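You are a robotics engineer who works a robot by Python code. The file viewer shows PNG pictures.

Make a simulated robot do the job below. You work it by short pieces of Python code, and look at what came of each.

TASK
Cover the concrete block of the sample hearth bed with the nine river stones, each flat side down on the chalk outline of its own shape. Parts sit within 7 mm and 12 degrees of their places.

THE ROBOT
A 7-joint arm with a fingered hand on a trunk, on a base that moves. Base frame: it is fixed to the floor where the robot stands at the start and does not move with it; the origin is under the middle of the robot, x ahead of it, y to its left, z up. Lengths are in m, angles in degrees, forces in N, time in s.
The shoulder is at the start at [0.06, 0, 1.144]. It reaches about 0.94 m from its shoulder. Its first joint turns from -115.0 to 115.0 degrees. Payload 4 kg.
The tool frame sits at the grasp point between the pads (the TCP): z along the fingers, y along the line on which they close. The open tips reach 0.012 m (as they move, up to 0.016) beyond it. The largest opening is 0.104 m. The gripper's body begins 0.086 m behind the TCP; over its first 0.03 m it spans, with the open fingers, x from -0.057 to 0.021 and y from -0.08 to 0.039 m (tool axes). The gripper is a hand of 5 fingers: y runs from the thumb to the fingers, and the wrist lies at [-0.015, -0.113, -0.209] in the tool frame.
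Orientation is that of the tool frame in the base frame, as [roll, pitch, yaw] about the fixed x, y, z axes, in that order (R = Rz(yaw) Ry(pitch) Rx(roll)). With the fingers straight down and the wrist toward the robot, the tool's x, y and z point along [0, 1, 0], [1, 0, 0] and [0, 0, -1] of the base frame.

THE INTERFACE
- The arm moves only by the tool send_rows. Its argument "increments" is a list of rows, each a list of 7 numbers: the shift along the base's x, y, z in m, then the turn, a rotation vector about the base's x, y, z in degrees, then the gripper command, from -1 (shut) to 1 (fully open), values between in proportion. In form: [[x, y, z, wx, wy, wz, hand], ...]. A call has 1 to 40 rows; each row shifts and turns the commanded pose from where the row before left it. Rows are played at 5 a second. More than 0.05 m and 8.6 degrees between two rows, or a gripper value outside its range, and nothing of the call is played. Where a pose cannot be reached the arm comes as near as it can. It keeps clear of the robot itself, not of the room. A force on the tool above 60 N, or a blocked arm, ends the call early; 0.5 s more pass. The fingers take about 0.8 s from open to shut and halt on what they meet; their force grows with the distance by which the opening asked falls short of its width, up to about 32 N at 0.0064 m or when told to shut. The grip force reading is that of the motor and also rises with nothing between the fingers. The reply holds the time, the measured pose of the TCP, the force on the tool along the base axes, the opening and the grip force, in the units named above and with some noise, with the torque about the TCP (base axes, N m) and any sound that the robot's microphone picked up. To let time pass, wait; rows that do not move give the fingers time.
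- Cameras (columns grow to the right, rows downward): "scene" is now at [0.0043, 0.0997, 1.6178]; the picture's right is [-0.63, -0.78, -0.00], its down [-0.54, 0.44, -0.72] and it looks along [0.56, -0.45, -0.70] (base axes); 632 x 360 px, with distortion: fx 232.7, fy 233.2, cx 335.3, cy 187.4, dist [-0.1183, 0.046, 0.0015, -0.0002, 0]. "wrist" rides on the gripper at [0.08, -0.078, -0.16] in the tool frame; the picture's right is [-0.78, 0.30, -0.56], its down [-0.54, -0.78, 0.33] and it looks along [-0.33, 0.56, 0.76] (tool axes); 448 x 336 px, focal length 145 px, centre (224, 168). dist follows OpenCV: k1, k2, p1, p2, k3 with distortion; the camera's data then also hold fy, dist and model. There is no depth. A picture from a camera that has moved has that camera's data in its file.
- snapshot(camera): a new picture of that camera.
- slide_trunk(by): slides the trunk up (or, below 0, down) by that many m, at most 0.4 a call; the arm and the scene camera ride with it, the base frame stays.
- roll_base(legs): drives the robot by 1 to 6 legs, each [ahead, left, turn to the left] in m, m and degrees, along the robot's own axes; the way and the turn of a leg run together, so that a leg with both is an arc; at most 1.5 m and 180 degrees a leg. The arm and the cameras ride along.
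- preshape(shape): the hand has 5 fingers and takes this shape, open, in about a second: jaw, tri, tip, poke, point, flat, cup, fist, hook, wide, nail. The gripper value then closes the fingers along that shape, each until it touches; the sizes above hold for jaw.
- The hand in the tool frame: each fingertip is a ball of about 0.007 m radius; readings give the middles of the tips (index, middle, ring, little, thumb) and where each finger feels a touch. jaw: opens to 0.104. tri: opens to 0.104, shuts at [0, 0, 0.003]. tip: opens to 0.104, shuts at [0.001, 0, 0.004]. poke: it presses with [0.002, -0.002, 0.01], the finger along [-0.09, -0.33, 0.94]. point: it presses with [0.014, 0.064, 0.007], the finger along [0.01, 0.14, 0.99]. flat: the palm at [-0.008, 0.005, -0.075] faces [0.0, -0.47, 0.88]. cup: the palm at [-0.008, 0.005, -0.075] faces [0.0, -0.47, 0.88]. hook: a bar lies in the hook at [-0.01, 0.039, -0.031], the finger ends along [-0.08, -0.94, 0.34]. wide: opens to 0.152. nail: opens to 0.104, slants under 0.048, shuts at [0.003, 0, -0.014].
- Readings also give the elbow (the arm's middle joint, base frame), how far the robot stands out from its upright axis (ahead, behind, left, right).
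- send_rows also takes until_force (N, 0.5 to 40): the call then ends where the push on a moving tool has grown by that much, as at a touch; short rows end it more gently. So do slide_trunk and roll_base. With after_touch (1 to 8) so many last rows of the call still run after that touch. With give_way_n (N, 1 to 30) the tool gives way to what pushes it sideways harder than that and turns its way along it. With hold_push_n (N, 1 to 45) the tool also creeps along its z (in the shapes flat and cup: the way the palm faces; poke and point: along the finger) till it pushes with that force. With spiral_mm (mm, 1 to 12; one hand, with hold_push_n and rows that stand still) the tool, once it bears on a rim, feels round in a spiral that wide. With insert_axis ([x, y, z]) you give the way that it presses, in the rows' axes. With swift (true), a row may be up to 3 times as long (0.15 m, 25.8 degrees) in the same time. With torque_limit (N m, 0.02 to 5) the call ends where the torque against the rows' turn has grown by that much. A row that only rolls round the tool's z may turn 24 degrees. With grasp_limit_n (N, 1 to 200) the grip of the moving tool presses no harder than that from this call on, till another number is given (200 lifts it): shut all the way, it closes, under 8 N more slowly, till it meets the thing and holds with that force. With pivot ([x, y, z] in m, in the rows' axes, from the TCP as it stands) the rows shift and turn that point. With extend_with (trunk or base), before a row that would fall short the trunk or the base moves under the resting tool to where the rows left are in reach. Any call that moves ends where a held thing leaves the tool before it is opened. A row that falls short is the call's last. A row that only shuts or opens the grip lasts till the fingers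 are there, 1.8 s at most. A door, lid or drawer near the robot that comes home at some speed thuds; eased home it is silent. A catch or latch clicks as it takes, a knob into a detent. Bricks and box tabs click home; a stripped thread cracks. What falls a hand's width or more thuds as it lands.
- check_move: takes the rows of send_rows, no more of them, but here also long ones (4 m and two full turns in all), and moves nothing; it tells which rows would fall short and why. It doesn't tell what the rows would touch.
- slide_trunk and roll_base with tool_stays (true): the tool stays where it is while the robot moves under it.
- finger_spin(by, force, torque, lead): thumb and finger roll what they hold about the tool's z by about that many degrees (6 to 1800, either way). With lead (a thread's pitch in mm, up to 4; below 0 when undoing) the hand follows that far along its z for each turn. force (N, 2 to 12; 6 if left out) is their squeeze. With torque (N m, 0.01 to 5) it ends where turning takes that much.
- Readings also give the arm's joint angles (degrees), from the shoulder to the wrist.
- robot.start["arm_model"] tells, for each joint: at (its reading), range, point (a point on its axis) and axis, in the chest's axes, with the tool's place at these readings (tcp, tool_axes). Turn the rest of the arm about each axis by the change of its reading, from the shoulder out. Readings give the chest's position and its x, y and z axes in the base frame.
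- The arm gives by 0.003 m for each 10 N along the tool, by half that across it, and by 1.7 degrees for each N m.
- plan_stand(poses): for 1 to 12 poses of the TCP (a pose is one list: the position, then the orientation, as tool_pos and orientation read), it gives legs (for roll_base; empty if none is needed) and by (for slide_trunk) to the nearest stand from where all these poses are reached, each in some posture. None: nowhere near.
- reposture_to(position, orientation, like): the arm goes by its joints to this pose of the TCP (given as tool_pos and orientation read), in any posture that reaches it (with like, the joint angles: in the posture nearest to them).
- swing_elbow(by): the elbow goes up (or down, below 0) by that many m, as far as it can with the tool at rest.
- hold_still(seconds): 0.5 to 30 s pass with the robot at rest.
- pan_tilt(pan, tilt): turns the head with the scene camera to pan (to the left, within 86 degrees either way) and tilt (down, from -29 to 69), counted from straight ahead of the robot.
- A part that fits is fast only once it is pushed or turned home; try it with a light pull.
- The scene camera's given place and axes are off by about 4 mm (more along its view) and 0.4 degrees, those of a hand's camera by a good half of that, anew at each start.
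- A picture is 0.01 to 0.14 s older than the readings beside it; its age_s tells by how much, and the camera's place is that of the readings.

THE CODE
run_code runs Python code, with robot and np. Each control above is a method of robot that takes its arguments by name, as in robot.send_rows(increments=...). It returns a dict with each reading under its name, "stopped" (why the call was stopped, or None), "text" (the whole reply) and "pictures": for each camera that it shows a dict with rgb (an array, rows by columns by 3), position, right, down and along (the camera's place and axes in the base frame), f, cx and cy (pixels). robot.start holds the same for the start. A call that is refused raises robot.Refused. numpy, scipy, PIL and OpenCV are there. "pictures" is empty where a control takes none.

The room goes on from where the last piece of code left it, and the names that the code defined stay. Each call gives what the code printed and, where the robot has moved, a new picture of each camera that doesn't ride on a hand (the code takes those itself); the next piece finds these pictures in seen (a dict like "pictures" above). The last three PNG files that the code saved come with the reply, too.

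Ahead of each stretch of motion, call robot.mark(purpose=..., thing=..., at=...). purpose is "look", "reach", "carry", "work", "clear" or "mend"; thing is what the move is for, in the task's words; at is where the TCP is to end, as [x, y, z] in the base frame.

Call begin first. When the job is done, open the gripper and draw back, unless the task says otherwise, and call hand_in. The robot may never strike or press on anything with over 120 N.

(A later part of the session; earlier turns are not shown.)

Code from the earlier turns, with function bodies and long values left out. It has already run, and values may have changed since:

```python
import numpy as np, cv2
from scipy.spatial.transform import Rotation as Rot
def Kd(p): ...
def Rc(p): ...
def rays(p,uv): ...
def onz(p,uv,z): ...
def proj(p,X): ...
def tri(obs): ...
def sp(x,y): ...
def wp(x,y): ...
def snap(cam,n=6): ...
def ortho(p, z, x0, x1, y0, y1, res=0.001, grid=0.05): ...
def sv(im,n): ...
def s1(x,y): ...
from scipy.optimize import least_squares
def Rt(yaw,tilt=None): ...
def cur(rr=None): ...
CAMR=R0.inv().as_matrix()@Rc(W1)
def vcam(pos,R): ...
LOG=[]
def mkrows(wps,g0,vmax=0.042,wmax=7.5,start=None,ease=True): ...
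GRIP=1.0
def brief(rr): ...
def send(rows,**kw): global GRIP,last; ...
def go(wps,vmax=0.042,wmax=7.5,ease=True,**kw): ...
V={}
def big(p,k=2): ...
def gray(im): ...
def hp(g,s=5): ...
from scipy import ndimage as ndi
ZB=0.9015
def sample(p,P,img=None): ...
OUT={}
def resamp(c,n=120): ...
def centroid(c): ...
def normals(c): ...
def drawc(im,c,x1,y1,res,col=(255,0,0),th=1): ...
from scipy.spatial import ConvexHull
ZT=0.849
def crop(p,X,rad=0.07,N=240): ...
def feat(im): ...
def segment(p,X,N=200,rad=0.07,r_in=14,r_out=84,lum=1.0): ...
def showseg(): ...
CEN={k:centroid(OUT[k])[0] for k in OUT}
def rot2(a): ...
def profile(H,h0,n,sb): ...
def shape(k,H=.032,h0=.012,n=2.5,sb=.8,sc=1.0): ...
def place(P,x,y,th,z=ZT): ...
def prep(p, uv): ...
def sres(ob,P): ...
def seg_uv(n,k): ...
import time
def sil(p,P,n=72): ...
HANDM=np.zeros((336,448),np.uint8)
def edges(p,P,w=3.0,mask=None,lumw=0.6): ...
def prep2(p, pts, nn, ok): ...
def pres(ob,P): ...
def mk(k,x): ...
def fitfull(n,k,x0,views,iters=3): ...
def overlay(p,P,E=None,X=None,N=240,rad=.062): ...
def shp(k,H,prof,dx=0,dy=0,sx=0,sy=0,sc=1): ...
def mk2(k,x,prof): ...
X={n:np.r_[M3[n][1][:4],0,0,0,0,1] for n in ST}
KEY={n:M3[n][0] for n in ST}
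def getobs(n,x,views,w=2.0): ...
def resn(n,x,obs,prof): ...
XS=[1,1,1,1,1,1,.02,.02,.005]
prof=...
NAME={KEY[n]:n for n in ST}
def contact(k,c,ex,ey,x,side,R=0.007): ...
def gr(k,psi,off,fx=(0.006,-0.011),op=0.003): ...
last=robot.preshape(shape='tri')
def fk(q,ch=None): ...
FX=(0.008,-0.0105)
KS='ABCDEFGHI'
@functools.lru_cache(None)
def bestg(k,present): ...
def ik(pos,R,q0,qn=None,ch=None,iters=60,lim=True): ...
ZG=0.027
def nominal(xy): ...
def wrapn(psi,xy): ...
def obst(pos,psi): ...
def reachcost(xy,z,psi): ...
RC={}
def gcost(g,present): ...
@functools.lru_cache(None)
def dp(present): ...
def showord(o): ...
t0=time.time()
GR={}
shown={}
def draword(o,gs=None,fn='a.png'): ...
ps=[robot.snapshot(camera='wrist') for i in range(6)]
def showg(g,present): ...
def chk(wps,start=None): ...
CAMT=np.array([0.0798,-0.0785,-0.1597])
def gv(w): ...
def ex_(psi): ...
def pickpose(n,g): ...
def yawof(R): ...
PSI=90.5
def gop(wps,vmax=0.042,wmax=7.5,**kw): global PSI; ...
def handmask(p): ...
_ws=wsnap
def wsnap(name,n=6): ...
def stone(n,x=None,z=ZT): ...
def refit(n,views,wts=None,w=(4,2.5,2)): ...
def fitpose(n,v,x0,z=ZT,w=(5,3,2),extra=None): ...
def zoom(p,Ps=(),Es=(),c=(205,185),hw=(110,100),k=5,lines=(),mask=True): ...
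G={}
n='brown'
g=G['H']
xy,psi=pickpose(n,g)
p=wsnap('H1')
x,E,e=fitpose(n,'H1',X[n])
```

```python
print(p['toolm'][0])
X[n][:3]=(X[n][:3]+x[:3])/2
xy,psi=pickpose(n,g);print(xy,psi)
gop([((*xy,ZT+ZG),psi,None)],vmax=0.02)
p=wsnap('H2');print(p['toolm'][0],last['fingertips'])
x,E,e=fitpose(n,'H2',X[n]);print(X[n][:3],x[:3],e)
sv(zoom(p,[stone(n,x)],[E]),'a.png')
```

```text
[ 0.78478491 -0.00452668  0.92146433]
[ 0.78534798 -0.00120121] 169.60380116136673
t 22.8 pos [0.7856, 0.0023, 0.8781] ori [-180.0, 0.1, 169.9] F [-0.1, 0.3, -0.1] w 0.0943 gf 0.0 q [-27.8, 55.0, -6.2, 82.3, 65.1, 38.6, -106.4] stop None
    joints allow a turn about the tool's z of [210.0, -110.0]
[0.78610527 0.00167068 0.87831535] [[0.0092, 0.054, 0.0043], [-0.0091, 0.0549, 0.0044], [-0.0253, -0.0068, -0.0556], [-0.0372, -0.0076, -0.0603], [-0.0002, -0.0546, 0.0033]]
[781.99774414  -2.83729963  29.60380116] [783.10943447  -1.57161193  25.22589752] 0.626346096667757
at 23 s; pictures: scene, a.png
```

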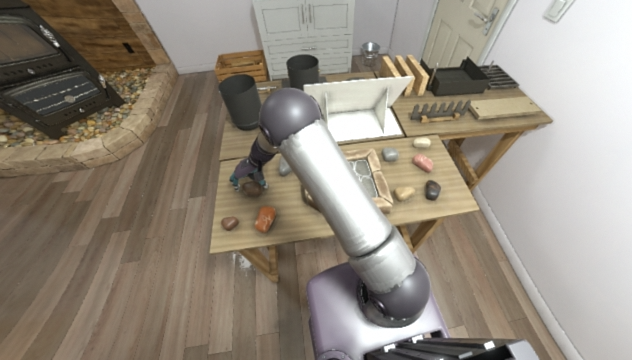

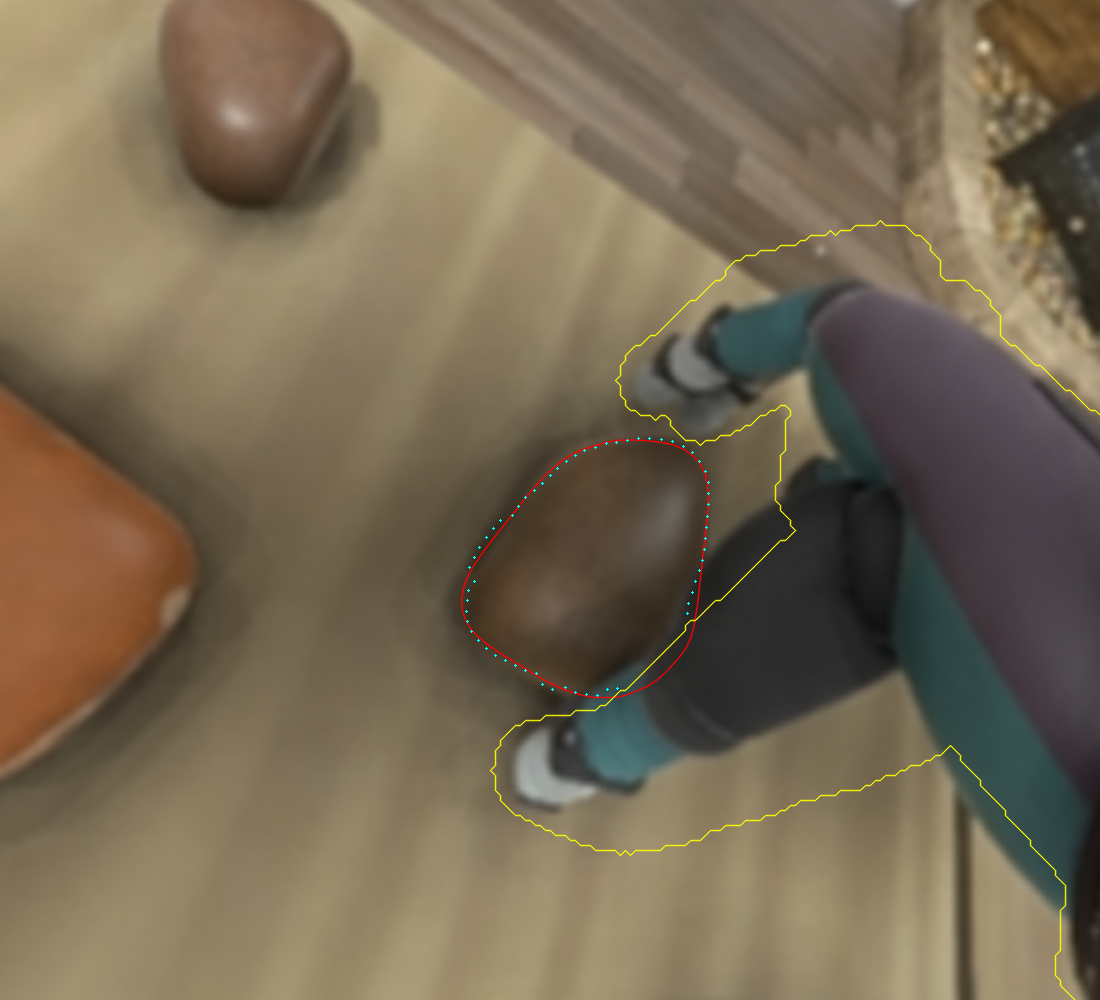

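```python
CMD=[np.array([0.7854,-0.0006,0.8775]),Rt(169.7)]
def send(rows,**kw):
    global last,GRIP
    last=robot.send_rows(increments=rows,**kw);GRIP=rows[-1][6];LOG.append({k:v for k,v in last.items() if k!='pictures'})
    for rw in rows: CMD[0]=CMD[0]+np.array(rw[:3]);CMD[1]=Rot.from_rotvec(rw[3:6],degrees=True)*CMD[1]
    brief(last)
    if last['stopped']: CMD[0],CMD[1]=cur()
    print('   meas-cmd mm',((cur()[0]-CMD[0])*1000).round(1),'deg',(cur()[1]*CMD[1].inv()).as_rotvec(degrees=True).round(2))
    return last
def gop(wps,vmax=0.042,wmax=7.5,still=0,**kw):
    global PSI
    p,R=CMD;out=[];g0=GRIP;psi0=PSI+(yawof(R)-PSI+180)%360-180
    for pos,psi,g in wps:
        pos=np.array(pos,float);g=g0 if g is None else g;n=max(1,int(np.ceil(abs(psi-psi0)/60)))
        for i in range(1,n+1): a=i/n;out.append((p+(pos-p)*a,Rt(psi0+(psi-psi0)*a),g0+(g-g0)*a))
        p,psi0,g0=pos,psi,g
    rows=mkrows(out,GRIP,vmax,wmax,start=(CMD[0],CMD[1]),ease=kw.pop('ease',True))
    rows+=[[0,0,0,0,0,0,rows[-1][6]]]*still
    if kw.pop('check',False):
        c=robot.check_move(increments=rows)
        if 'every row is in reach' not in c['text']: print('NOT SENT',c['text']);return None
    PSI=psi0
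    return send(rows,**kw)
def handmask(p):
    m=np.zeros((336,448),np.uint8)
    cv2.fillPoly(m,[np.array([[256,146],[268,138],[290,148],[352,198],[400,198],[448,212],[448,336],[345,336],[306,280],[308,262],[275,222],[250,185],[256,165]])],1)
    c=vcam([0,0,0],Rot.identity());T=p['tips']
    def cap(a,b,ra,rb):
        for t in np.linspace(0,1,14):
            q=a+(b-a)*t;u=proj(c,q)[0];d=(q-c['position'])@c['along'];cv2.circle(m,(int(round(u[0])),int(round(u[1]))),int(145*(ra+(rb-ra)*t)/d+1.5),1,-1)
    for i in(0,1):
        k=np.array([T[i][0],max(T[i][1]-0.004,0.042),-0.045]);cap(T[i],k,.009,.011);cap(k,np.array([T[i][0],0.03,-0.085]),.011,.012)
    k=np.array([0.0,T[4][1]*0.5-0.018,-0.035]);cap(T[4]+[0,-.001,0],k,.010,.013);cap(k,np.array([0.0,-0.022,-0.072]),.013,.020)
    return m
d=np.r_[xy,ZT+ZG]-CMD[0]-np.array([0,0.001,0])
send([[*map(float,d),0,0,0,gv(g['w']+0.008)],[0,0,0,0,0,0,-1],[0,0,0,0,0,0,-1]],grasp_limit_n=20)
print(last['text'])
p=wsnap('H3')
x,E,e=fitpose(n,'H3',X[n]);print(X[n][:3],x[:3],e)
sv(zoom(p,[stone(n,x)],[E]),'a.png')
```

```text
t 24.8 pos [0.7859, -0.0011, 0.8759] ori [-180.0, 0.1, 170.0] F [-1.8, -1.0, 2.6] w 0.0658 gf 19.6 q [-27.6, 55.0, -6.1, 82.5, 65.1, 38.5, -106.7] stop None
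    mean force [-0.28, 0.29, 0.65]
    touch [[0.0064, 0.0358, 0.005], [-0.0077, 0.0382, 0.0046], None, None, [0.0002, -0.0346, 0.0041]]
    joints allow a turn about the tool's z of [210.0, -110.0]
   meas-cmd mm [ 0.6  1.1 -0.1] deg [-0.02 -0.1   0.3 ]
clock: 24.8
tool_pos: [0.7859, -0.0011, 0.8759]
orientation: [-180.0, 0.1, 170.0]
ft_force: [-1.8, -1.0, 2.6]
mean force: [-0.28, 0.29, 0.65]
wrist_torque: [-0.06, 0.04, 0.04]
grip_width: 0.0658
grasp_force: 19.6
shape: tri
fingertips: [[0.0092, 0.039, 0.0039], [-0.0092, 0.0422, 0.0036], [-0.0237, -0.0071, -0.0626], [-0.0365, -0.0076, -0.0681], [0.0001, -0.0399, 0.0032]]
touch: [[0.0064, 0.0358, 0.005], [-0.0077, 0.0382, 0.0046], -, -, [0.0002, -0.0346, 0.0041]]
joint angles: [-27.6, 55.0, -6.1, 82.5, 65.1, 38.5, -106.7]
elbow: [0.5553, -0.1929, 1.3469]
joints allow a turn about the tool's z of: [210.0, -110.0]
trunk travel left (down, up): [-0.724, 0.266]
robot x, y, heading: [0.2423, -0.3259, 0.1]
stands out: [0.612, 0.276, 0.395, 0.276]
chest position: [0.2405, -0.3238, 1.1429]
chest axes: [[1.0, -0.0001, -0.0015], [0.0001, 1.0, -0.0015], [0.0015, 0.0015, 1.0]]
head pan, tilt: [-14.0, 57.1]
[781.99774414  -2.83729963  29.60380116] [783.74803183  -3.11331863  28.34508432] 0.2210128181897031
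at 25 s; pictures: scene, a.png
```

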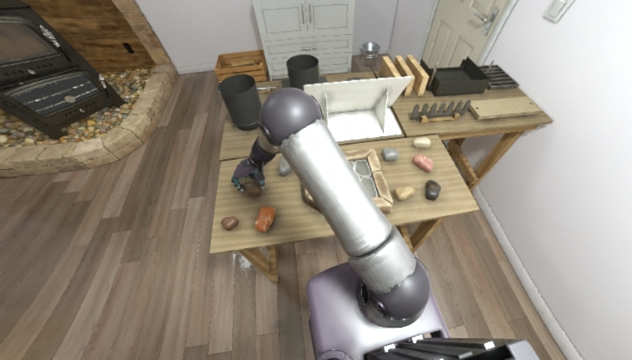

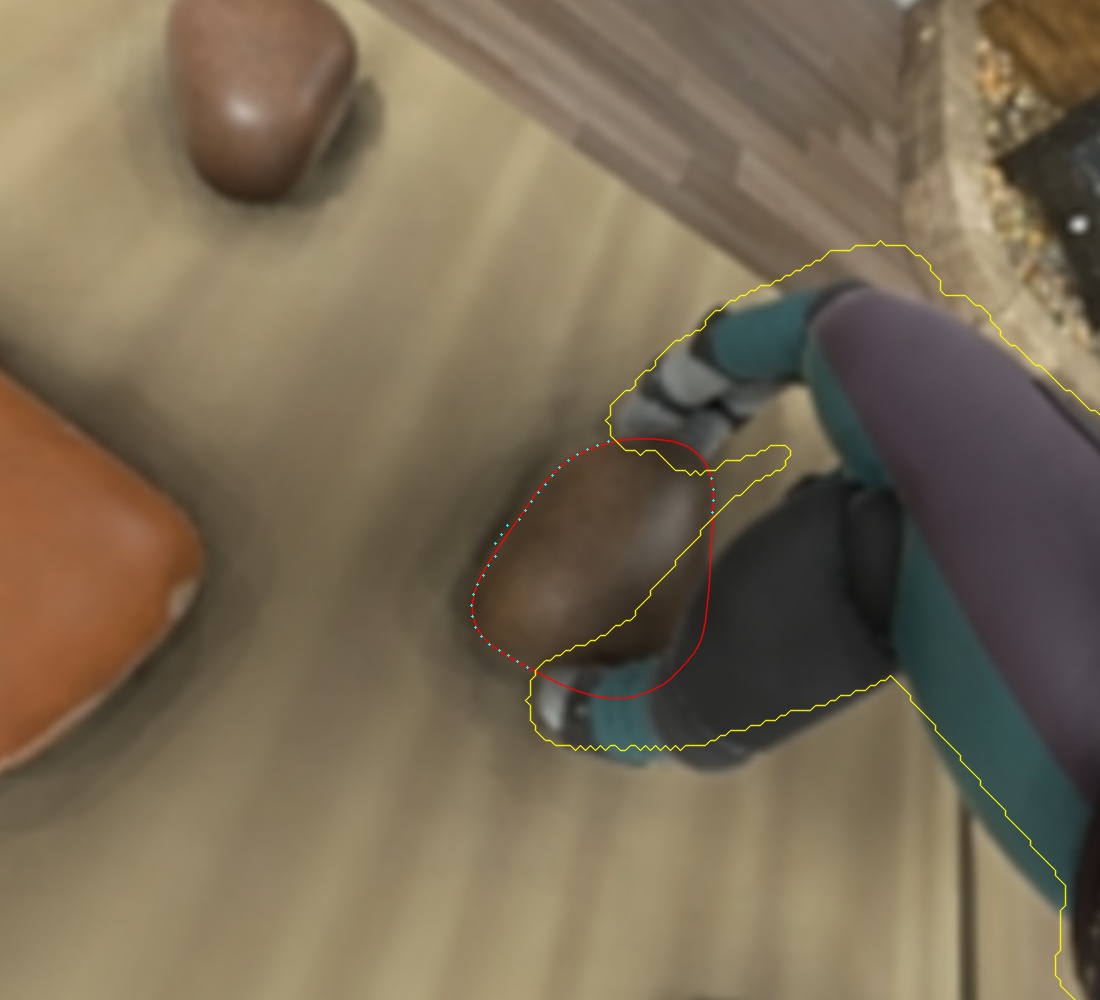

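```python
def inhand(x,tool,zb):
    t,R=tool;yw=yawof(R)
    return dict(loc=rot2(-yw)@(x[:2]/1000-t[:2]),dth=x[2]-yw,dz=t[2]-zb)
def placepose(k,h,near,dxy=(0,0)):
    psi=-h['dth'];psi=near+(psi-near+180)%360-180
    return CEN[k]+dxy-rot2(psi)@h['loc'],psi
def predict(n,h,tool):
    t,R=tool;yw=yawof(R);x=X[n].copy();x[:2]=(t[:2]+rot2(yw)@h['loc'])*1000;x[2]=(h['dth']+yw+180)%360-180
    return x,t[2]-h['dz']
def outl(k,z=ZB): return np.c_[OUT[k],np.full(len(OUT[k]),z)]
x[:3]=(x[:3]+X[n][:3])/2
HH=inhand(x,p['toolm'],ZT);print(HH)
xy2,psi2=placepose('H',HH,140);print(xy2,psi2)
robot.mark(purpose='carry',thing='brown river stone',at=[*map(float,xy2),ZB+HH['dz']])
c=CMD[0].copy()
gop([((c[0],c[1],0.90),psi,None),((0.775,-0.025,0.94),psi-2,None),((0.745,-0.11,0.966),psi-12,None),((*xy2,0.958),psi2,None)],vmax=0.036,still=1,check=True)
p=wsnap('H4');print(p['toolm'][0],last['fingertips'])
x0,z0=predict(n,HH,p['toolm']);x,E,e=fitpose(n,'H4',x0,z0);print(x0[:3],x[:3],e)
sv(zoom(p,[stone(n,x,z0)],[E],lines=[outl(k) for k in OUT],c=(190,190),hw=(150,130),k=4),'a.png')
```

```text
{'loc': array([0.00231811, 0.00257256]), 'dth': np.float64(-140.9581496688762), 'dz': np.float64(0.027677658768690994)}
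[ 0.69210327 -0.26845098] 140.95814966887622
t 27.6 pos [0.6915, -0.2662, 0.9588] ori [179.9, 0.0, 140.9] F [-0.3, -0.2, -3.2] w 0.0647 gf 20.0 q [-7.0, 25.0, -15.9, 123.0, 78.0, 38.2, -124.2] stop None
    touch [[0.0081, 0.0352, 0.0055], [-0.008, 0.0374, 0.005], None, None, [-0.0007, -0.0351, 0.0037]]
    joints allow a turn about the tool's z of [360.0, -180.0]
   meas-cmd mm [-0.6  2.3  0.8] deg [ 0.08 -0.06 -0.06]
[ 0.69139156 -0.26714467  0.95940215] [[0.0092, 0.038, 0.0042], [-0.0092, 0.0422, 0.0036], [-0.0251, -0.0037, -0.0664], [-0.0366, -0.0057, -0.0702], [0.0001, -0.0399, 0.0032]]
[ 687.9708383  -267.68350652    0.01529724] [ 688.539695   -269.38152218    0.60026933] 0.30521669166252985
at 28 s; pictures: scene, a.png
```

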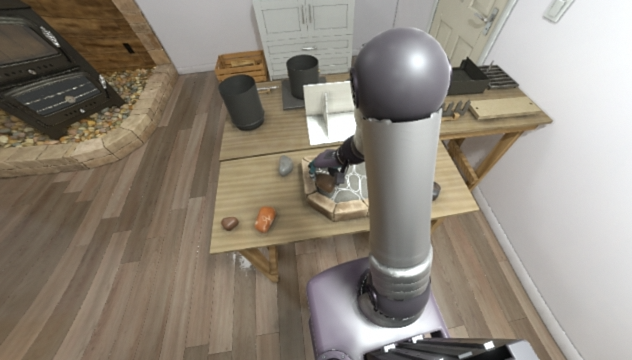

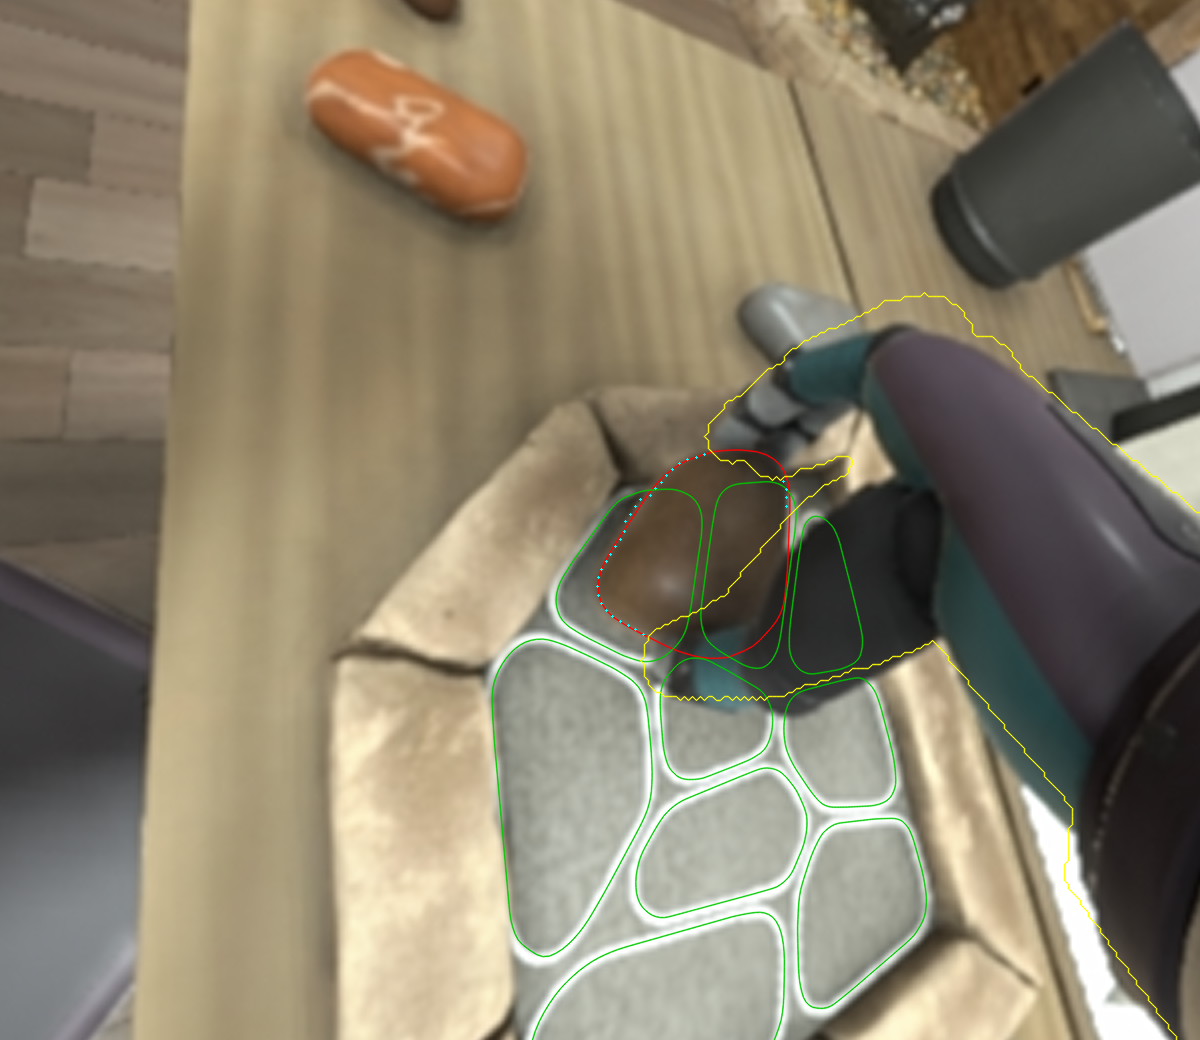

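```python
PLACED={}
def fillsil(m,p,P,grow=2):
    t=np.zeros_like(m);cv2.fillPoly(t,[np.round(sil(p,P)).astype(np.int32)],1);return m|cv2.dilate(t,np.ones((2*grow+1,)*2,np.uint8))
def visible(p,P): return ((P-p['position'])@p['along']).min()>0.03
def chalkfit(p,held=None):
    m=cv2.dilate(p['mask'],np.ones((9,9),np.uint8)) if 'mask' in p else np.zeros(p['rgb'].shape[:2],np.uint8)
    if held is not None: m=fillsil(m,p,held)
    for n_,x_ in PLACED.items():
        if visible(p,stone(n_,x_,ZB)): m=fillsil(m,p,stone(n_,x_,ZB))
    P=np.vstack([outl(k) for k in OUT if NAME[k] not in PLACED]);P=P[((P-p['position'])@p['along'])>0.03]
    # drop points close to the rim
    hull=np.vstack(list(OUT.values()));hull=(hull[ConvexHull(hull).vertices]*1000).astype(np.float32)
    P=P[[cv2.pointPolygonTest(hull,(float(a*1000),float(b*1000)),True)>6 for a,b in P[:,:2]]]
    uv=proj(p,P);hh,ww=m.shape;ok=(uv[:,0]>3)&(uv[:,0]<ww-4)&(uv[:,1]>3)&(uv[:,1]<hh-4);P=P[ok];uv=uv[ok]
    P=P[m[uv[:,1].round().astype(int),uv[:,0].round().astype(int)]==0]
    if len(P)<15: return np.zeros(2),len(P)
    g=np.log(gray(p['rgbf'])+5);g=ndi.spline_filter(cv2.GaussianBlur(g,(0,0),.6)-cv2.GaussianBlur(g,(0,0),3))
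    def sc(d):
        u=proj(p,P+[d[0],d[1],0]);return ndi.map_coordinates(g,[u[:,1],u[:,0]],order=3,prefilter=False,mode='nearest').mean()
    ds=np.arange(-.004,.0041,.00025);S=np.array([[sc((a,b)) for b in ds] for a in ds]);i,j=np.unravel_index(S.argmax(),S.shape)
    return np.array([ds[i],ds[j]]),len(P)
def camtool(p):
    Rk=Rot.from_matrix(Rc(p)@CAMR.T);return p['position']-Rk.apply(CAMT),Rk
for v in ('c','d','e','g'):
    if 'mask' not in V[v]: V[v]['mask']=HANDM
    print(v,chalkfit(V[v]))
d,npt=chalkfit(p,stone(n,x,z0));print('H4',d,npt,camtool(p)[0],p['tool'][0])
h3=inhand(fitpose(n,'H3',X[n])[0],camtool(V['H3']),ZT)
x0,z0=predict(n,h3,camtool(p));x,E,e=fitpose(n,'H4',x0,z0);h4=inhand(x,camtool(p),z0);print(h3,h4,HH)
```

```text
c (array([-0.001,  0.   ]), 329)
d (array([0., 0.]), 741)
e (array([-0.00075,  0.00225]), 398)
g (array([ 0.0005 , -0.00025]), 247)
H4 [-0.0005  0.    ] 426 [ 0.69128312 -0.26808934  0.96000431] [ 0.6915 -0.2662  0.9588]
{'loc': array([0.0010945 , 0.00275372]), 'dth': np.float64(-141.52006281951114), 'dz': np.float64(0.028455317537381952)} {'loc': array([0.00112592, 0.00271241]), 'dth': np.float64(-140.2803878335436), 'dz': np.float64(0.028455317537381952)} {'loc': array([0.00231811, 0.00257256]), 'dth': np.float64(-140.9581496688762), 'dz': np.float64(0.027677658768690994)}
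at 28 s; pictures: none, as the robot has not moved
```

```python
def setdown(xy,psi,zc,uf=3.5,below=0.005,free_to=None):
    global PSI
    p0=CMD[0].copy();y0=yawof(CMD[1]);dpsi=(psi-y0+180)%360-180
    rv=(Rt(psi)*CMD[1].inv()).as_rotvec(degrees=True)
    z1=zc+0.005;n1=max(2,int(np.ceil((p0[2]-z1)/0.005)));rows=[]
    for i in range(n1):
        a=0.5 if i<2 else 0
        rows.append([*map(float,(np.array(xy)-p0[:2])*a),float((z1-p0[2])/n1),*map(float,rv*a),GRIP])
    n2=int(round((0.005+below)/0.00167))
    rows+=[[0,0,-0.00167,0,0,0,GRIP]]*n2
    PSI=PSI+dpsi
    return send(rows,until_force=uf)
HH=dict(loc=np.array([0.0013,0.0027]),dth=-140.8,dz=0.0275)
xy2,psi2=placepose('H',HH,140,np.array([-0.0003,0]));print(xy2,psi2)
setdown(xy2-[0,0.0005],psi2,ZB+HH['dz'])
print(last['text'])
p=wsnap('H5');x,E,e=fitpose(n,'H5',predict(n,HH,camtool(p))[0],ZB);d,npt=chalkfit(p,stone(n,x,ZB));print('stone-outline mm',x[:2]-(CEN['H']+d)*1000,x[2],e,d,npt)
sv(zoom(p,[stone(n,x,ZB)],[E],lines=[outl(k) for k in OUT],c=(190,190),hw=(150,130),k=4,mask=False),'a.png')
```

```text
[ 0.69109631 -0.26771819] 140.8
t 30.4 pos [0.6897, -0.2685, 0.9289] ori [179.8, -0.1, 140.9] F [0.2, 1.0, -1.4] w 0.0624 gf 20.0 q [-6.2, 30.3, -15.2, 123.4, 86.0, 38.1, -133.2] stop stopped in row 11: the force on the tool changed by as much as was asked; the commanded pose now lies on the row's line, as far along as the tool got
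    touch [[0.0075, 0.0356, 0.006], [-0.0071, 0.0377, 0.0051], None, None, [0.0004, -0.0353, 0.0039]]
    joints allow a turn about the tool's z of [360.0, -190.0]
    stopped in row 11 the force on the tool changed by as much as was asked; the commanded pose now lies on the row's line, as far along as the tool got
   meas-cmd mm [0. 0. 0.] deg [0. 0. 0.]
clock: 30.4
tool_pos: [0.6897, -0.2685, 0.9289]
orientation: [179.8, -0.1, 140.9]
ft_force: [0.2, 1.0, -1.4]
wrist_torque: [0.12, -0.06, -0.02]
grip_width: 0.0624
grasp_force: 20.0
shape: tri
fingertips: [[0.0092, 0.038, 0.0042], [-0.0092, 0.0422, 0.0036], [-0.0251, -0.0037, -0.0664], [-0.0366, -0.0057, -0.0702], [0.0001, -0.0399, 0.0032]]
touch: [[0.0075, 0.0356, 0.006], [-0.0071, 0.0377, 0.0051], -, -, [0.0004, -0.0353, 0.0039]]
joint angles: [-6.2, 30.3, -15.2, 123.4, 86.0, 38.1, -133.2]
elbow: [0.4752, -0.3065, 1.4466]
joints allow a turn about the tool's z of: [360.0, -190.0]
trunk travel left (down, up): [-0.724, 0.266]
robot x, y, heading: [0.2423, -0.3259, 0.1]
stands out: [0.514, 0.276, 0.276, 0.276]
chest position: [0.2412, -0.326, 1.1422]
chest axes: [[1.0, -0.0001, -0.0014], [0.0001, 1.0, -0.0007], [0.0014, 0.0007, 1.0]]
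head pan, tilt: [-14.0, 57.1]
stopped in row 11: the force on the tool changed by as much as was asked; the commanded pose now lies on the row's line, as far along as the tool got
stone-outline mm [-1.52778457 -1.63141484] -2.6638658543925424 0.3711932631336734 [-0.001    0.00075] 416
at 30 s; pictures: scene, a.png
```

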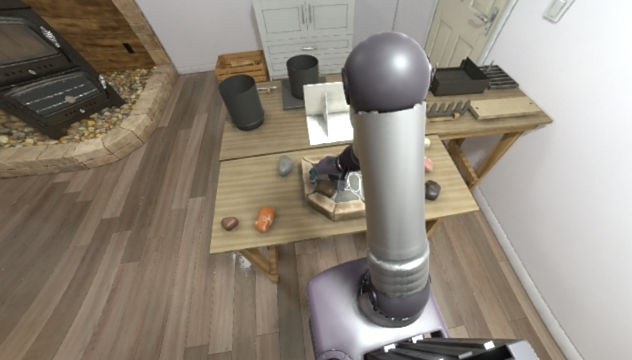

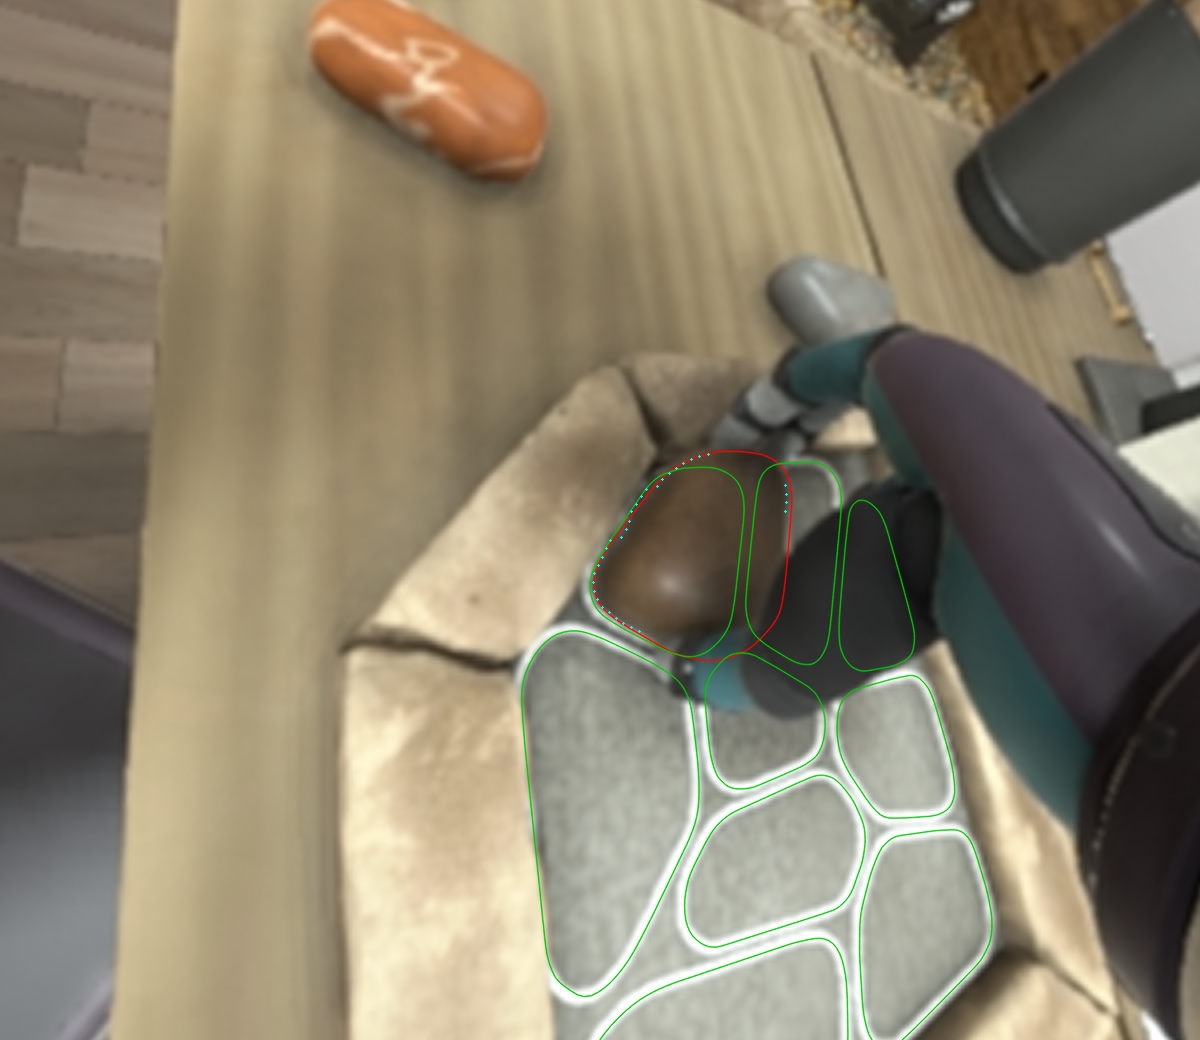

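```python
CMD[0]=np.array([xy2[0],xy2[1]-0.0005,last['tool_pos'][2]]);CMD[1]=Rt(psi2)
PLACED['brown']=np.r_[CEN['H']*1000,0,X['brown'][3:]]
G['D']=gr('D',322,0.004,FX);showg(G['D'],'H')
n='pink';g=G['D'];xy,psi=pickpose(n,g);print(xy,psi)
def release(w,up=0.05,vmax=0.018):
    c=CMD[0].copy();robot.mark(purpose='clear',thing=HELD+' river stone',at=[float(c[0]),float(c[1]),float(c[2]+up)])
    rows=[[0,0,0,0,0,0,gv(w)]]
    m=int(np.ceil(up/vmax));ws=np.ones(m+1);ws[0]=.4;ws*=up/ws.sum()
    rows+=[[0,0,float(a),0,0,0,gv(w)] for a in ws]
    return send(rows)
HELD='brown'
release(0.080,0.045)
p=wsnap('H6');x,E,e=fitpose('brown','H6',PLACED['brown'],ZB);d,npt=chalkfit(p);print('stone-outline mm',x[:2]-(CEN['H']+d)*1000,x[2],e,d,npt)
sv(zoom(p,[stone('brown',x,ZB)],[E],lines=[outl(k) for k in OUT],c=(190,190),hw=(120,100),k=4,mask=False),'b.png')
robot.mark(purpose='reach',thing='pink river stone',at=[*map(float,xy),ZT+ZG])
gop([((0.72,-0.50,0.985),(PSI+psi)/2,1),((0.74,-0.64,0.96),psi+3,1),((*xy,0.925),psi,1)],still=1,check=True)
p=wsnap('D1')
x,E,e=fitpose(n,'D1',X[n]);print(X[n][:3],x[:3],e)
sv(zoom(p,[stone(n,x)],[E],hw=(150,130),k=4),'a.png')
```

```text
D pink psi 322 off 4 w 85 fr 3 aT -3 aF [ 1. -8.] dv 1.1 clear 10.0
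[ 0.7435013  -0.68301148] 114.41147539530016
t 33.0 pos [0.6922, -0.2681, 0.9734] ori [180.0, 0.0, 140.9] F [0.0, 0.2, -0.5] w 0.0821 gf 0.0 q [-8.4, 22.8, -17.6, 122.7, 74.6, 39.0, -120.3] stop None
    joints allow a turn about the tool's z of [360.0, -180.0]
   meas-cmd mm [ 1.1  0.1 -0.5] deg [0.  0.  0.1]
stone-outline mm [-3.17674959 -2.61203025] 4.604735474561651 0.781955504778109 [-0.00075  0.00075] 386
t 36.7 pos [0.743, -0.6842, 0.9243] ori [-179.9, 0.3, 114.6] F [-0.1, -0.1, -0.4] w 0.1026 gf 0.1 q [31.8, 55.6, -30.2, 78.8, 72.9, 64.0, -116.7] stop None
    joints allow a turn about the tool's z of [70.0, -100.0]
   meas-cmd mm [-0.5 -1.2 -0.7] deg [-0.31 -0.03  0.19]
[ 746.67864154 -684.86393106  152.4114754 ] [ 747.60320812 -685.81118598  151.47692094] 0.22498109774660158
at 37 s; pictures: scene, b.png, a.png
```

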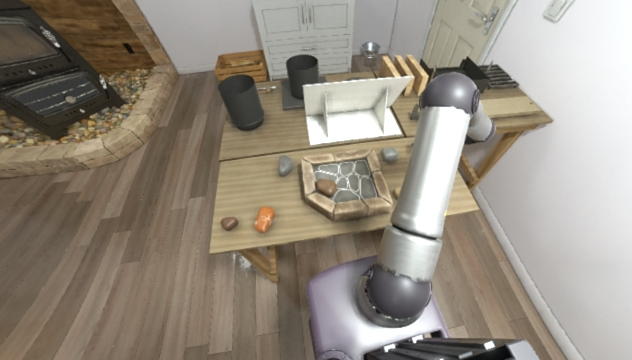

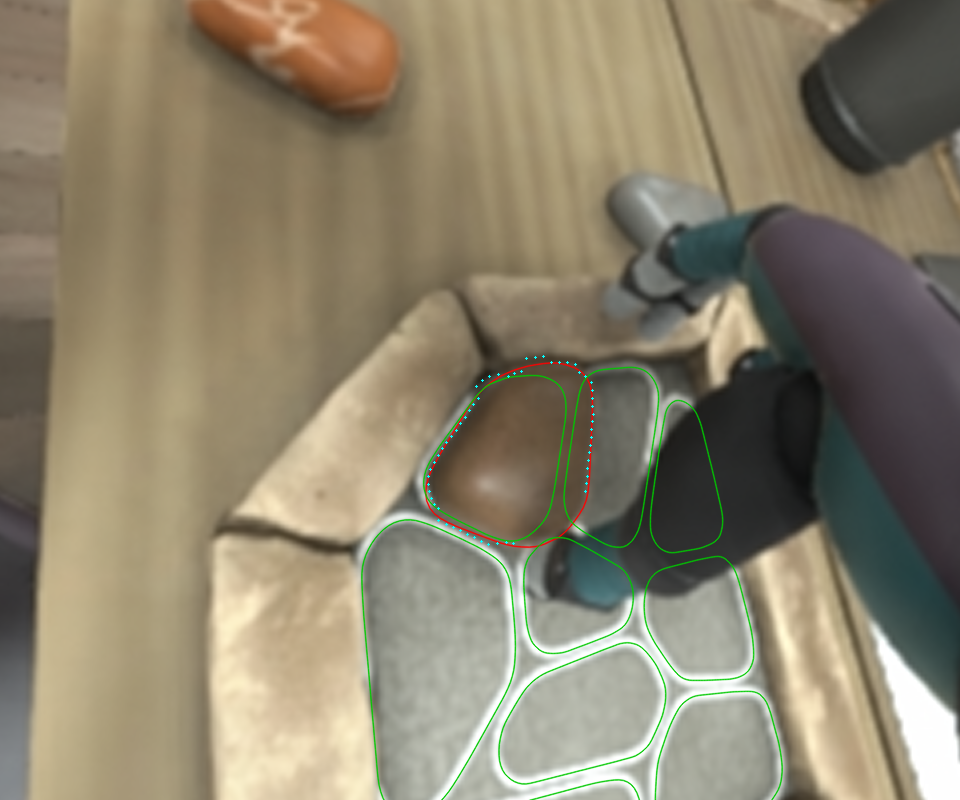

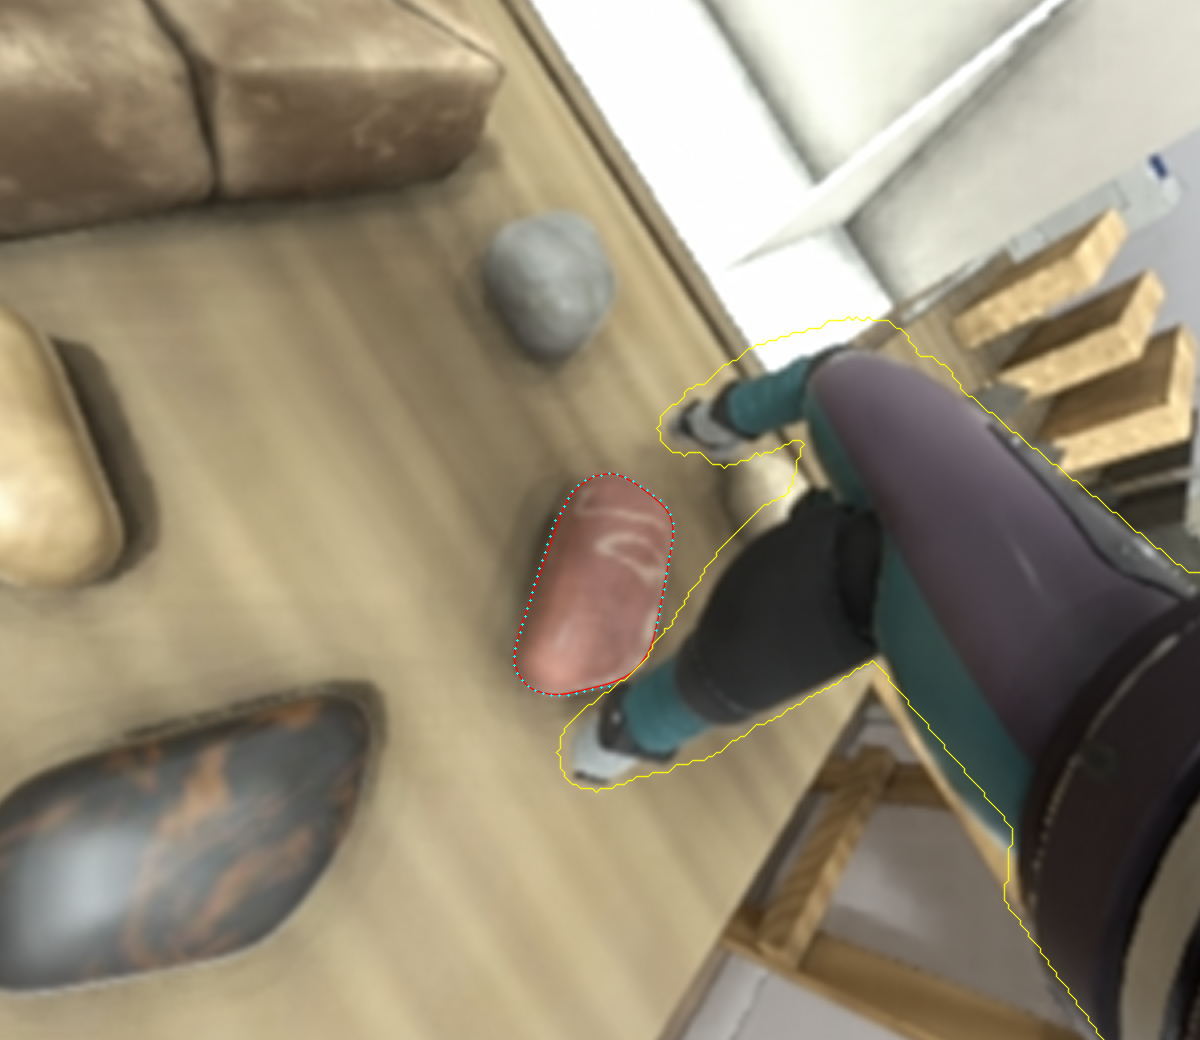

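```python
def ssnap(name):
    p=snap('scene',8);p['mask']=np.zeros(p['rgb'].shape[:2],np.uint8);V[name]=p;return p
q=ssnap('SH')
_cf=chalkfit
def chalkfit2(p,rng=0.008):
    d0=np.zeros(2);q=dict(p)
    for i in range(3):
        d,npt=chalkfit(q);q['position']=q['position']-np.r_[d,0];d0=d0+d
    return q,d0
V['SH'],d=chalkfit2(q);print(d)
def fitpose_s(n,v,x0,z=ZB):
    x=np.array(x0,float);p=V[v]
    for ww in (2,1.5,1.2):
        E=edges(p,stone(n,x,z),w=ww,mask=p['mask']);ob=prep2(p,*E);ob['scene']=False
        rr=least_squares(lambda y:np.r_[pres(ob,stone(n,np.r_[y[:3],x[3:]],z))-y[3],(y[:3]-np.array(x0[:3]))/10],np.r_[x[:3],0],loss='soft_l1',f_scale=.7);x[:3]=rr.x[:3]
    return x,E,np.median(np.abs(rr.fun))
xs,Es,e=fitpose_s('brown','SH',PLACED['brown']);print(xs[:2]-CEN['H']*1000,xs[2],e)
sv(zoom(V['SH'],[stone('brown',xs,ZB)],[Es],lines=[outl(k) for k in OUT],c=(345,183),hw=(40,30),k=14,mask=False),'b.png')
X[n][:3]=(X[n][:3]+x[:3])/2
def grab(n,g,zg=ZG,lim=20,pre=0.010):
    xy,psi=pickpose(n,g);psi=PSI+(psi-PSI+180)%360-180
    rows=mkrows([((*xy,ZT+zg),Rt(psi),GRIP)],GRIP,0.018,7.5,start=(CMD[0],CMD[1]))
    rows+=[[0,0,0,0,0,0,min(GRIP,gv(g['w']+pre))],[0,0,0,0,0,0,-1],[0,0,0,0,0,0,-1]]
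    return send(rows,grasp_limit_n=lim)
grab(n,g);HELD=n
p=wsnap('D3');print(last['fingertips'])
x,E,e=fitpose(n,'D3',X[n]);print(X[n][:3],x[:3],e)
sv(zoom(p,[stone(n,x)],[E]),'a.png')
```

```text
[-0.00425  0.004  ]
[-0.43584071 -0.54661548] 5.029746367203199 0.46000062944404563
t 39.7 pos [0.7414, -0.6817, 0.8764] ori [-179.9, 0.1, 114.2] F [0.5, -0.4, -1.2] w 0.09 gf 19.9 q [33.4, 60.3, -27.3, 78.4, 75.5, 60.4, -120.4] stop None
    mean force [0.66, -0.5, 0.21]
    touch [[0.0075, 0.0456, 0.0057], [-0.0086, 0.0443, 0.0036], None, None, [0.0009, -0.0435, 0.0048]]
    joints allow a turn about the tool's z of [360.0, -100.0]
   meas-cmd mm [-2.6  1.8  0.4] deg [-0.13  0.05  0.26]
[[0.0081, 0.0504, 0.0054], [-0.0088, 0.0503, 0.004], [-0.0246, -0.0069, -0.0623], [-0.0366, -0.0063, -0.0678], [-0.0009, -0.0474, 0.0041]]
[ 747.14092483 -685.33755852  151.94419817] [ 743.88213031 -685.08403846  153.39851988] 0.1658569499554119
at 40 s; pictures: scene, b.png, a.png
```

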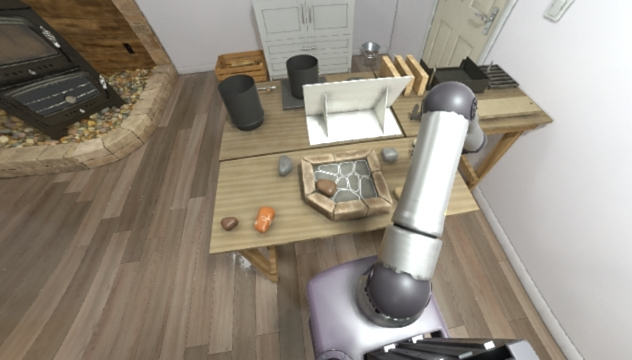

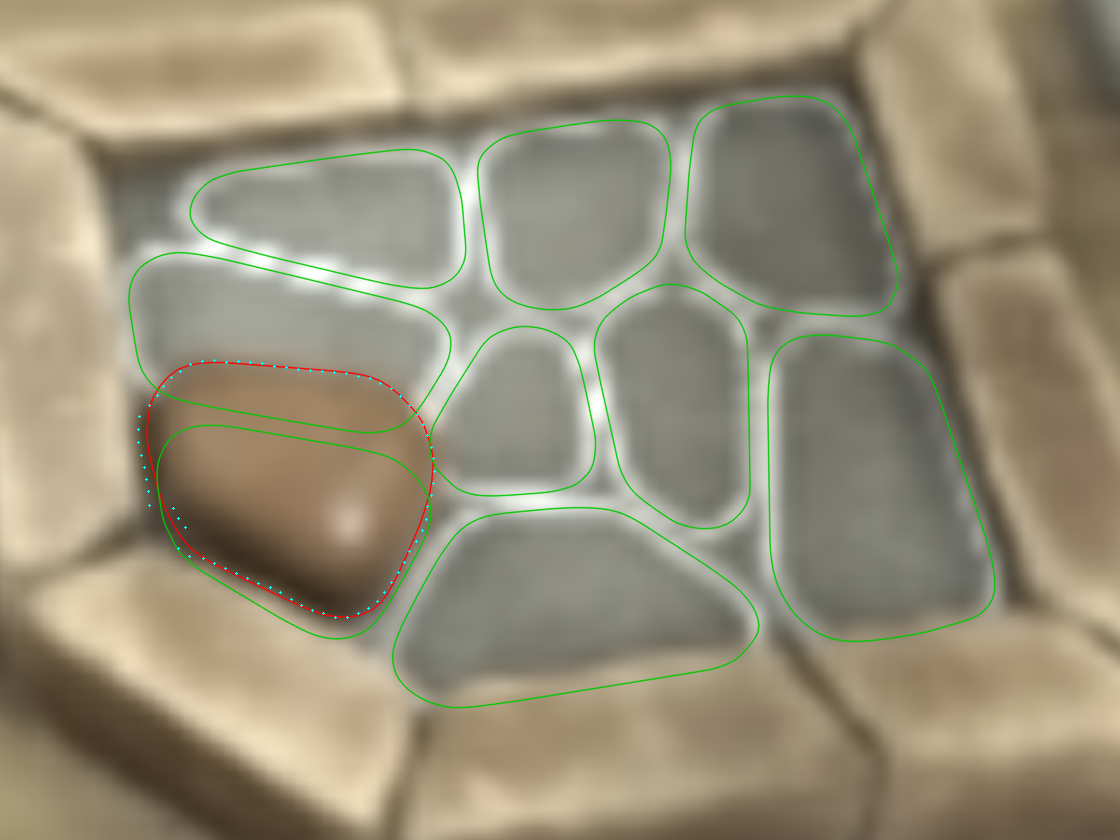

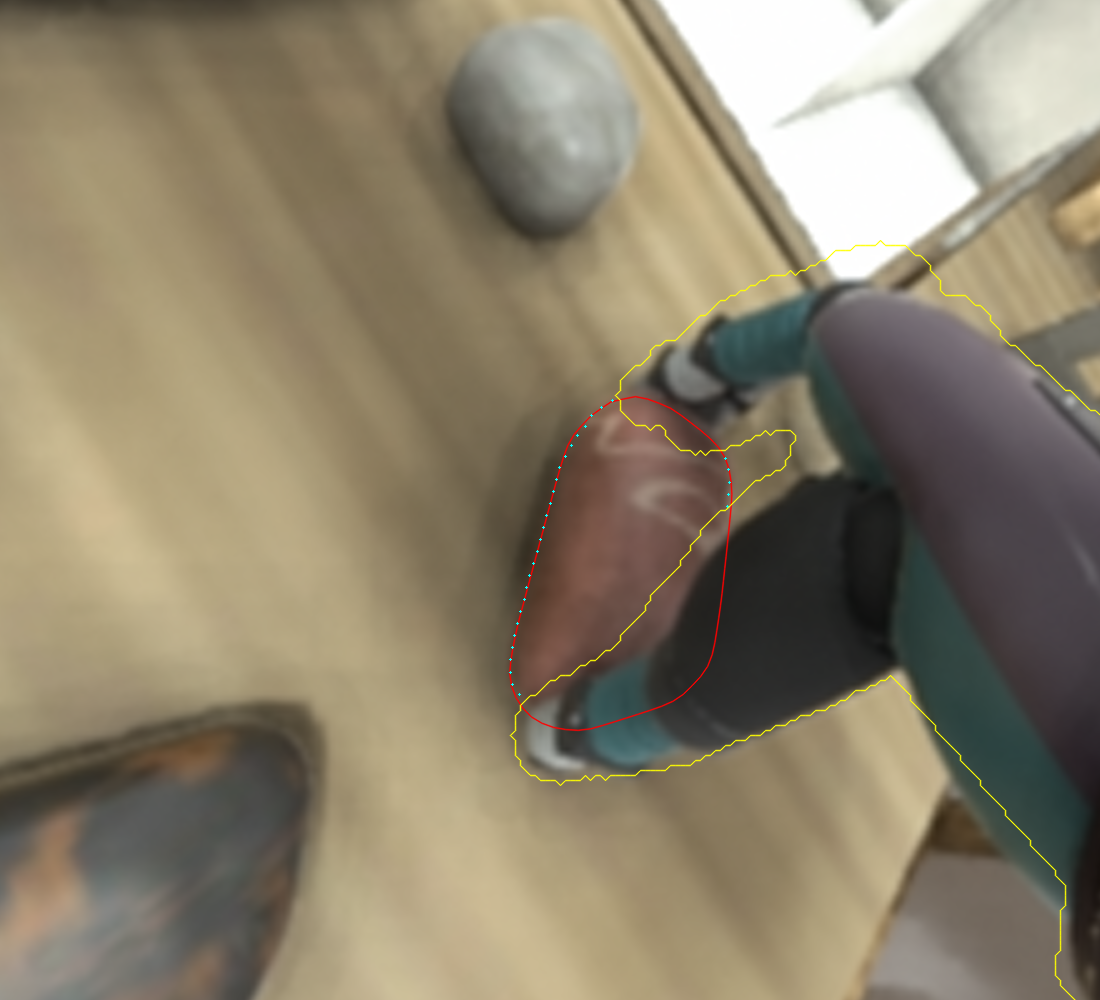

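```python
def sdist(poly,q):
    return -cv2.pointPolygonTest((poly*1000).astype(np.float32),(float(q[0]*1000),float(q[1]*1000)),True)
def sdist(poly,q):
    a=poly;b=np.roll(poly,-1,0);t=np.clip(((q-a)*(b-a)).sum(1)/((b-a)**2).sum(1),0,1);d=np.linalg.norm(a+t[:,None]*(b-a)-q,axis=1).min()
    ins=cv2.pointPolygonTest((poly*1000).astype(np.float32),(float(q[0]*1000),float(q[1]*1000)),False)>0
    return (-d if ins else d)*1000
def fithand(n,v,h0,w=(4,2.5,2),prior=(3,3,3)):
    p=V[v];tool=camtool(p);x0,z=predict(n,h0,tool);x=x0.copy();k=KEY[n];t,R=tool
    T=[(t+R.apply(q))[:2] for q in p.get('touch',[]) if q is not None]
    for ww in w:
        E=edges(p,stone(n,x,z),w=ww,mask=p['mask']);ob=prep2(p,*E)
        def f(y):
            sec=((OUT[k]-CEN[k])*x[8]*0.99)@rot2(y[2]).T+y[:2]/1000
            return np.r_[pres(ob,stone(n,np.r_[y[:3],x[3:]],z))*0.5,[(sdist(sec,q)-y[3])/0.8 for q in T],(y[:3]-x0[:3])/prior,y[3]/1.5]
        rr=least_squares(f,np.r_[x[:3],0],loss='soft_l1',f_scale=.4);x[:3]=rr.x[:3]
    h=inhand(x,tool,z);print('inhand',v,(h['loc']*1000).round(1),round((h['dth']+180)%360-180,1),'give',rr.x[3].round(1),'touch res',rr.fun[-4-len(T):-4].round(1),'edge',np.median(np.abs(rr.fun)).round(2))
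    return h,x,z,E
_ws2=wsnap
def wsnap(name,n=6):
    p=_ws2(name,n);p['touch']=last.get('touch',[]);return p
p['touch']=last['touch']
h0=inhand(X[n],p['toolm'],ZT);print(h0)
HH,x,z,E=fithand(n,'D3',h0)
xy2,psi2=placepose('D',HH,-38);print(xy2,psi2)
robot.mark(purpose='carry',thing='pink river stone',at=[*map(float,xy2),ZB+HH['dz']])
c=CMD[0].copy();psi=PSI
gop([((c[0],c[1],0.90),psi,None),((0.742,-0.665,0.94),psi-6,None),((0.742,-0.59,0.975),psi-32,None),((*xy2,0.982),psi2,None)],vmax=0.036,still=1,check=True)
p=wsnap('D4');h,x,z,E=fithand(n,'D4',HH);d,npt=chalkfit(p,stone(n,x,z));print(d,npt)
xh,Eh,e=fitpose('brown','D4',PLACED['brown'],ZB,extra=fillsil(np.zeros_like(p['mask']),p,stone(n,x,z)));print(xh[:2]-(CEN['H']+d)*1000,xh[2],e)
sv(zoom(p,[stone(n,x,z),stone('brown',xh,ZB)],[E,Eh],lines=[outl(k) for k in OUT],c=(190,170),hw=(150,130),k=4,mask=False),'a.png')
```

```text
{'loc': array([-0.00546995, -0.00344878]), 'dth': np.float64(37.747255588881785), 'dz': np.float64(0.026959288039439366)}
inhand D3 [-3.8 -2.4] 37.4 give -0.0 touch res [ 0.2 -0.1 -0.1] edge 0.15
[ 0.74759055 -0.27854234] -37.383254967965826
t 45.5 pos [0.7477, -0.2766, 0.981] ori [179.9, 0.4, -37.5] F [-0.8, -0.5, -3.3] w 0.09 gf 19.4 q [-57.6, 82.6, -89.8, 82.5, 46.4, 98.4, 99.4] stop None
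    touch [[0.0079, 0.0464, 0.006], [-0.0072, 0.0455, 0.0052], None, None, [0.0018, -0.0418, 0.0055]]
    joints allow a turn about the tool's z of [70.0, -110.0]
   meas-cmd mm [ 0.1  1.9 -1. ] deg [ 0.16  0.38 -0.12]
inhand D4 [-3.9 -3.5] 35.7 give -0.3 touch res [ 0.   0.1 -0.3] edge 0.19
[0.001  0.0005] 454
[-1.  -0.5] 0.0 0.0
at 45 s; pictures: scene, a.png
```

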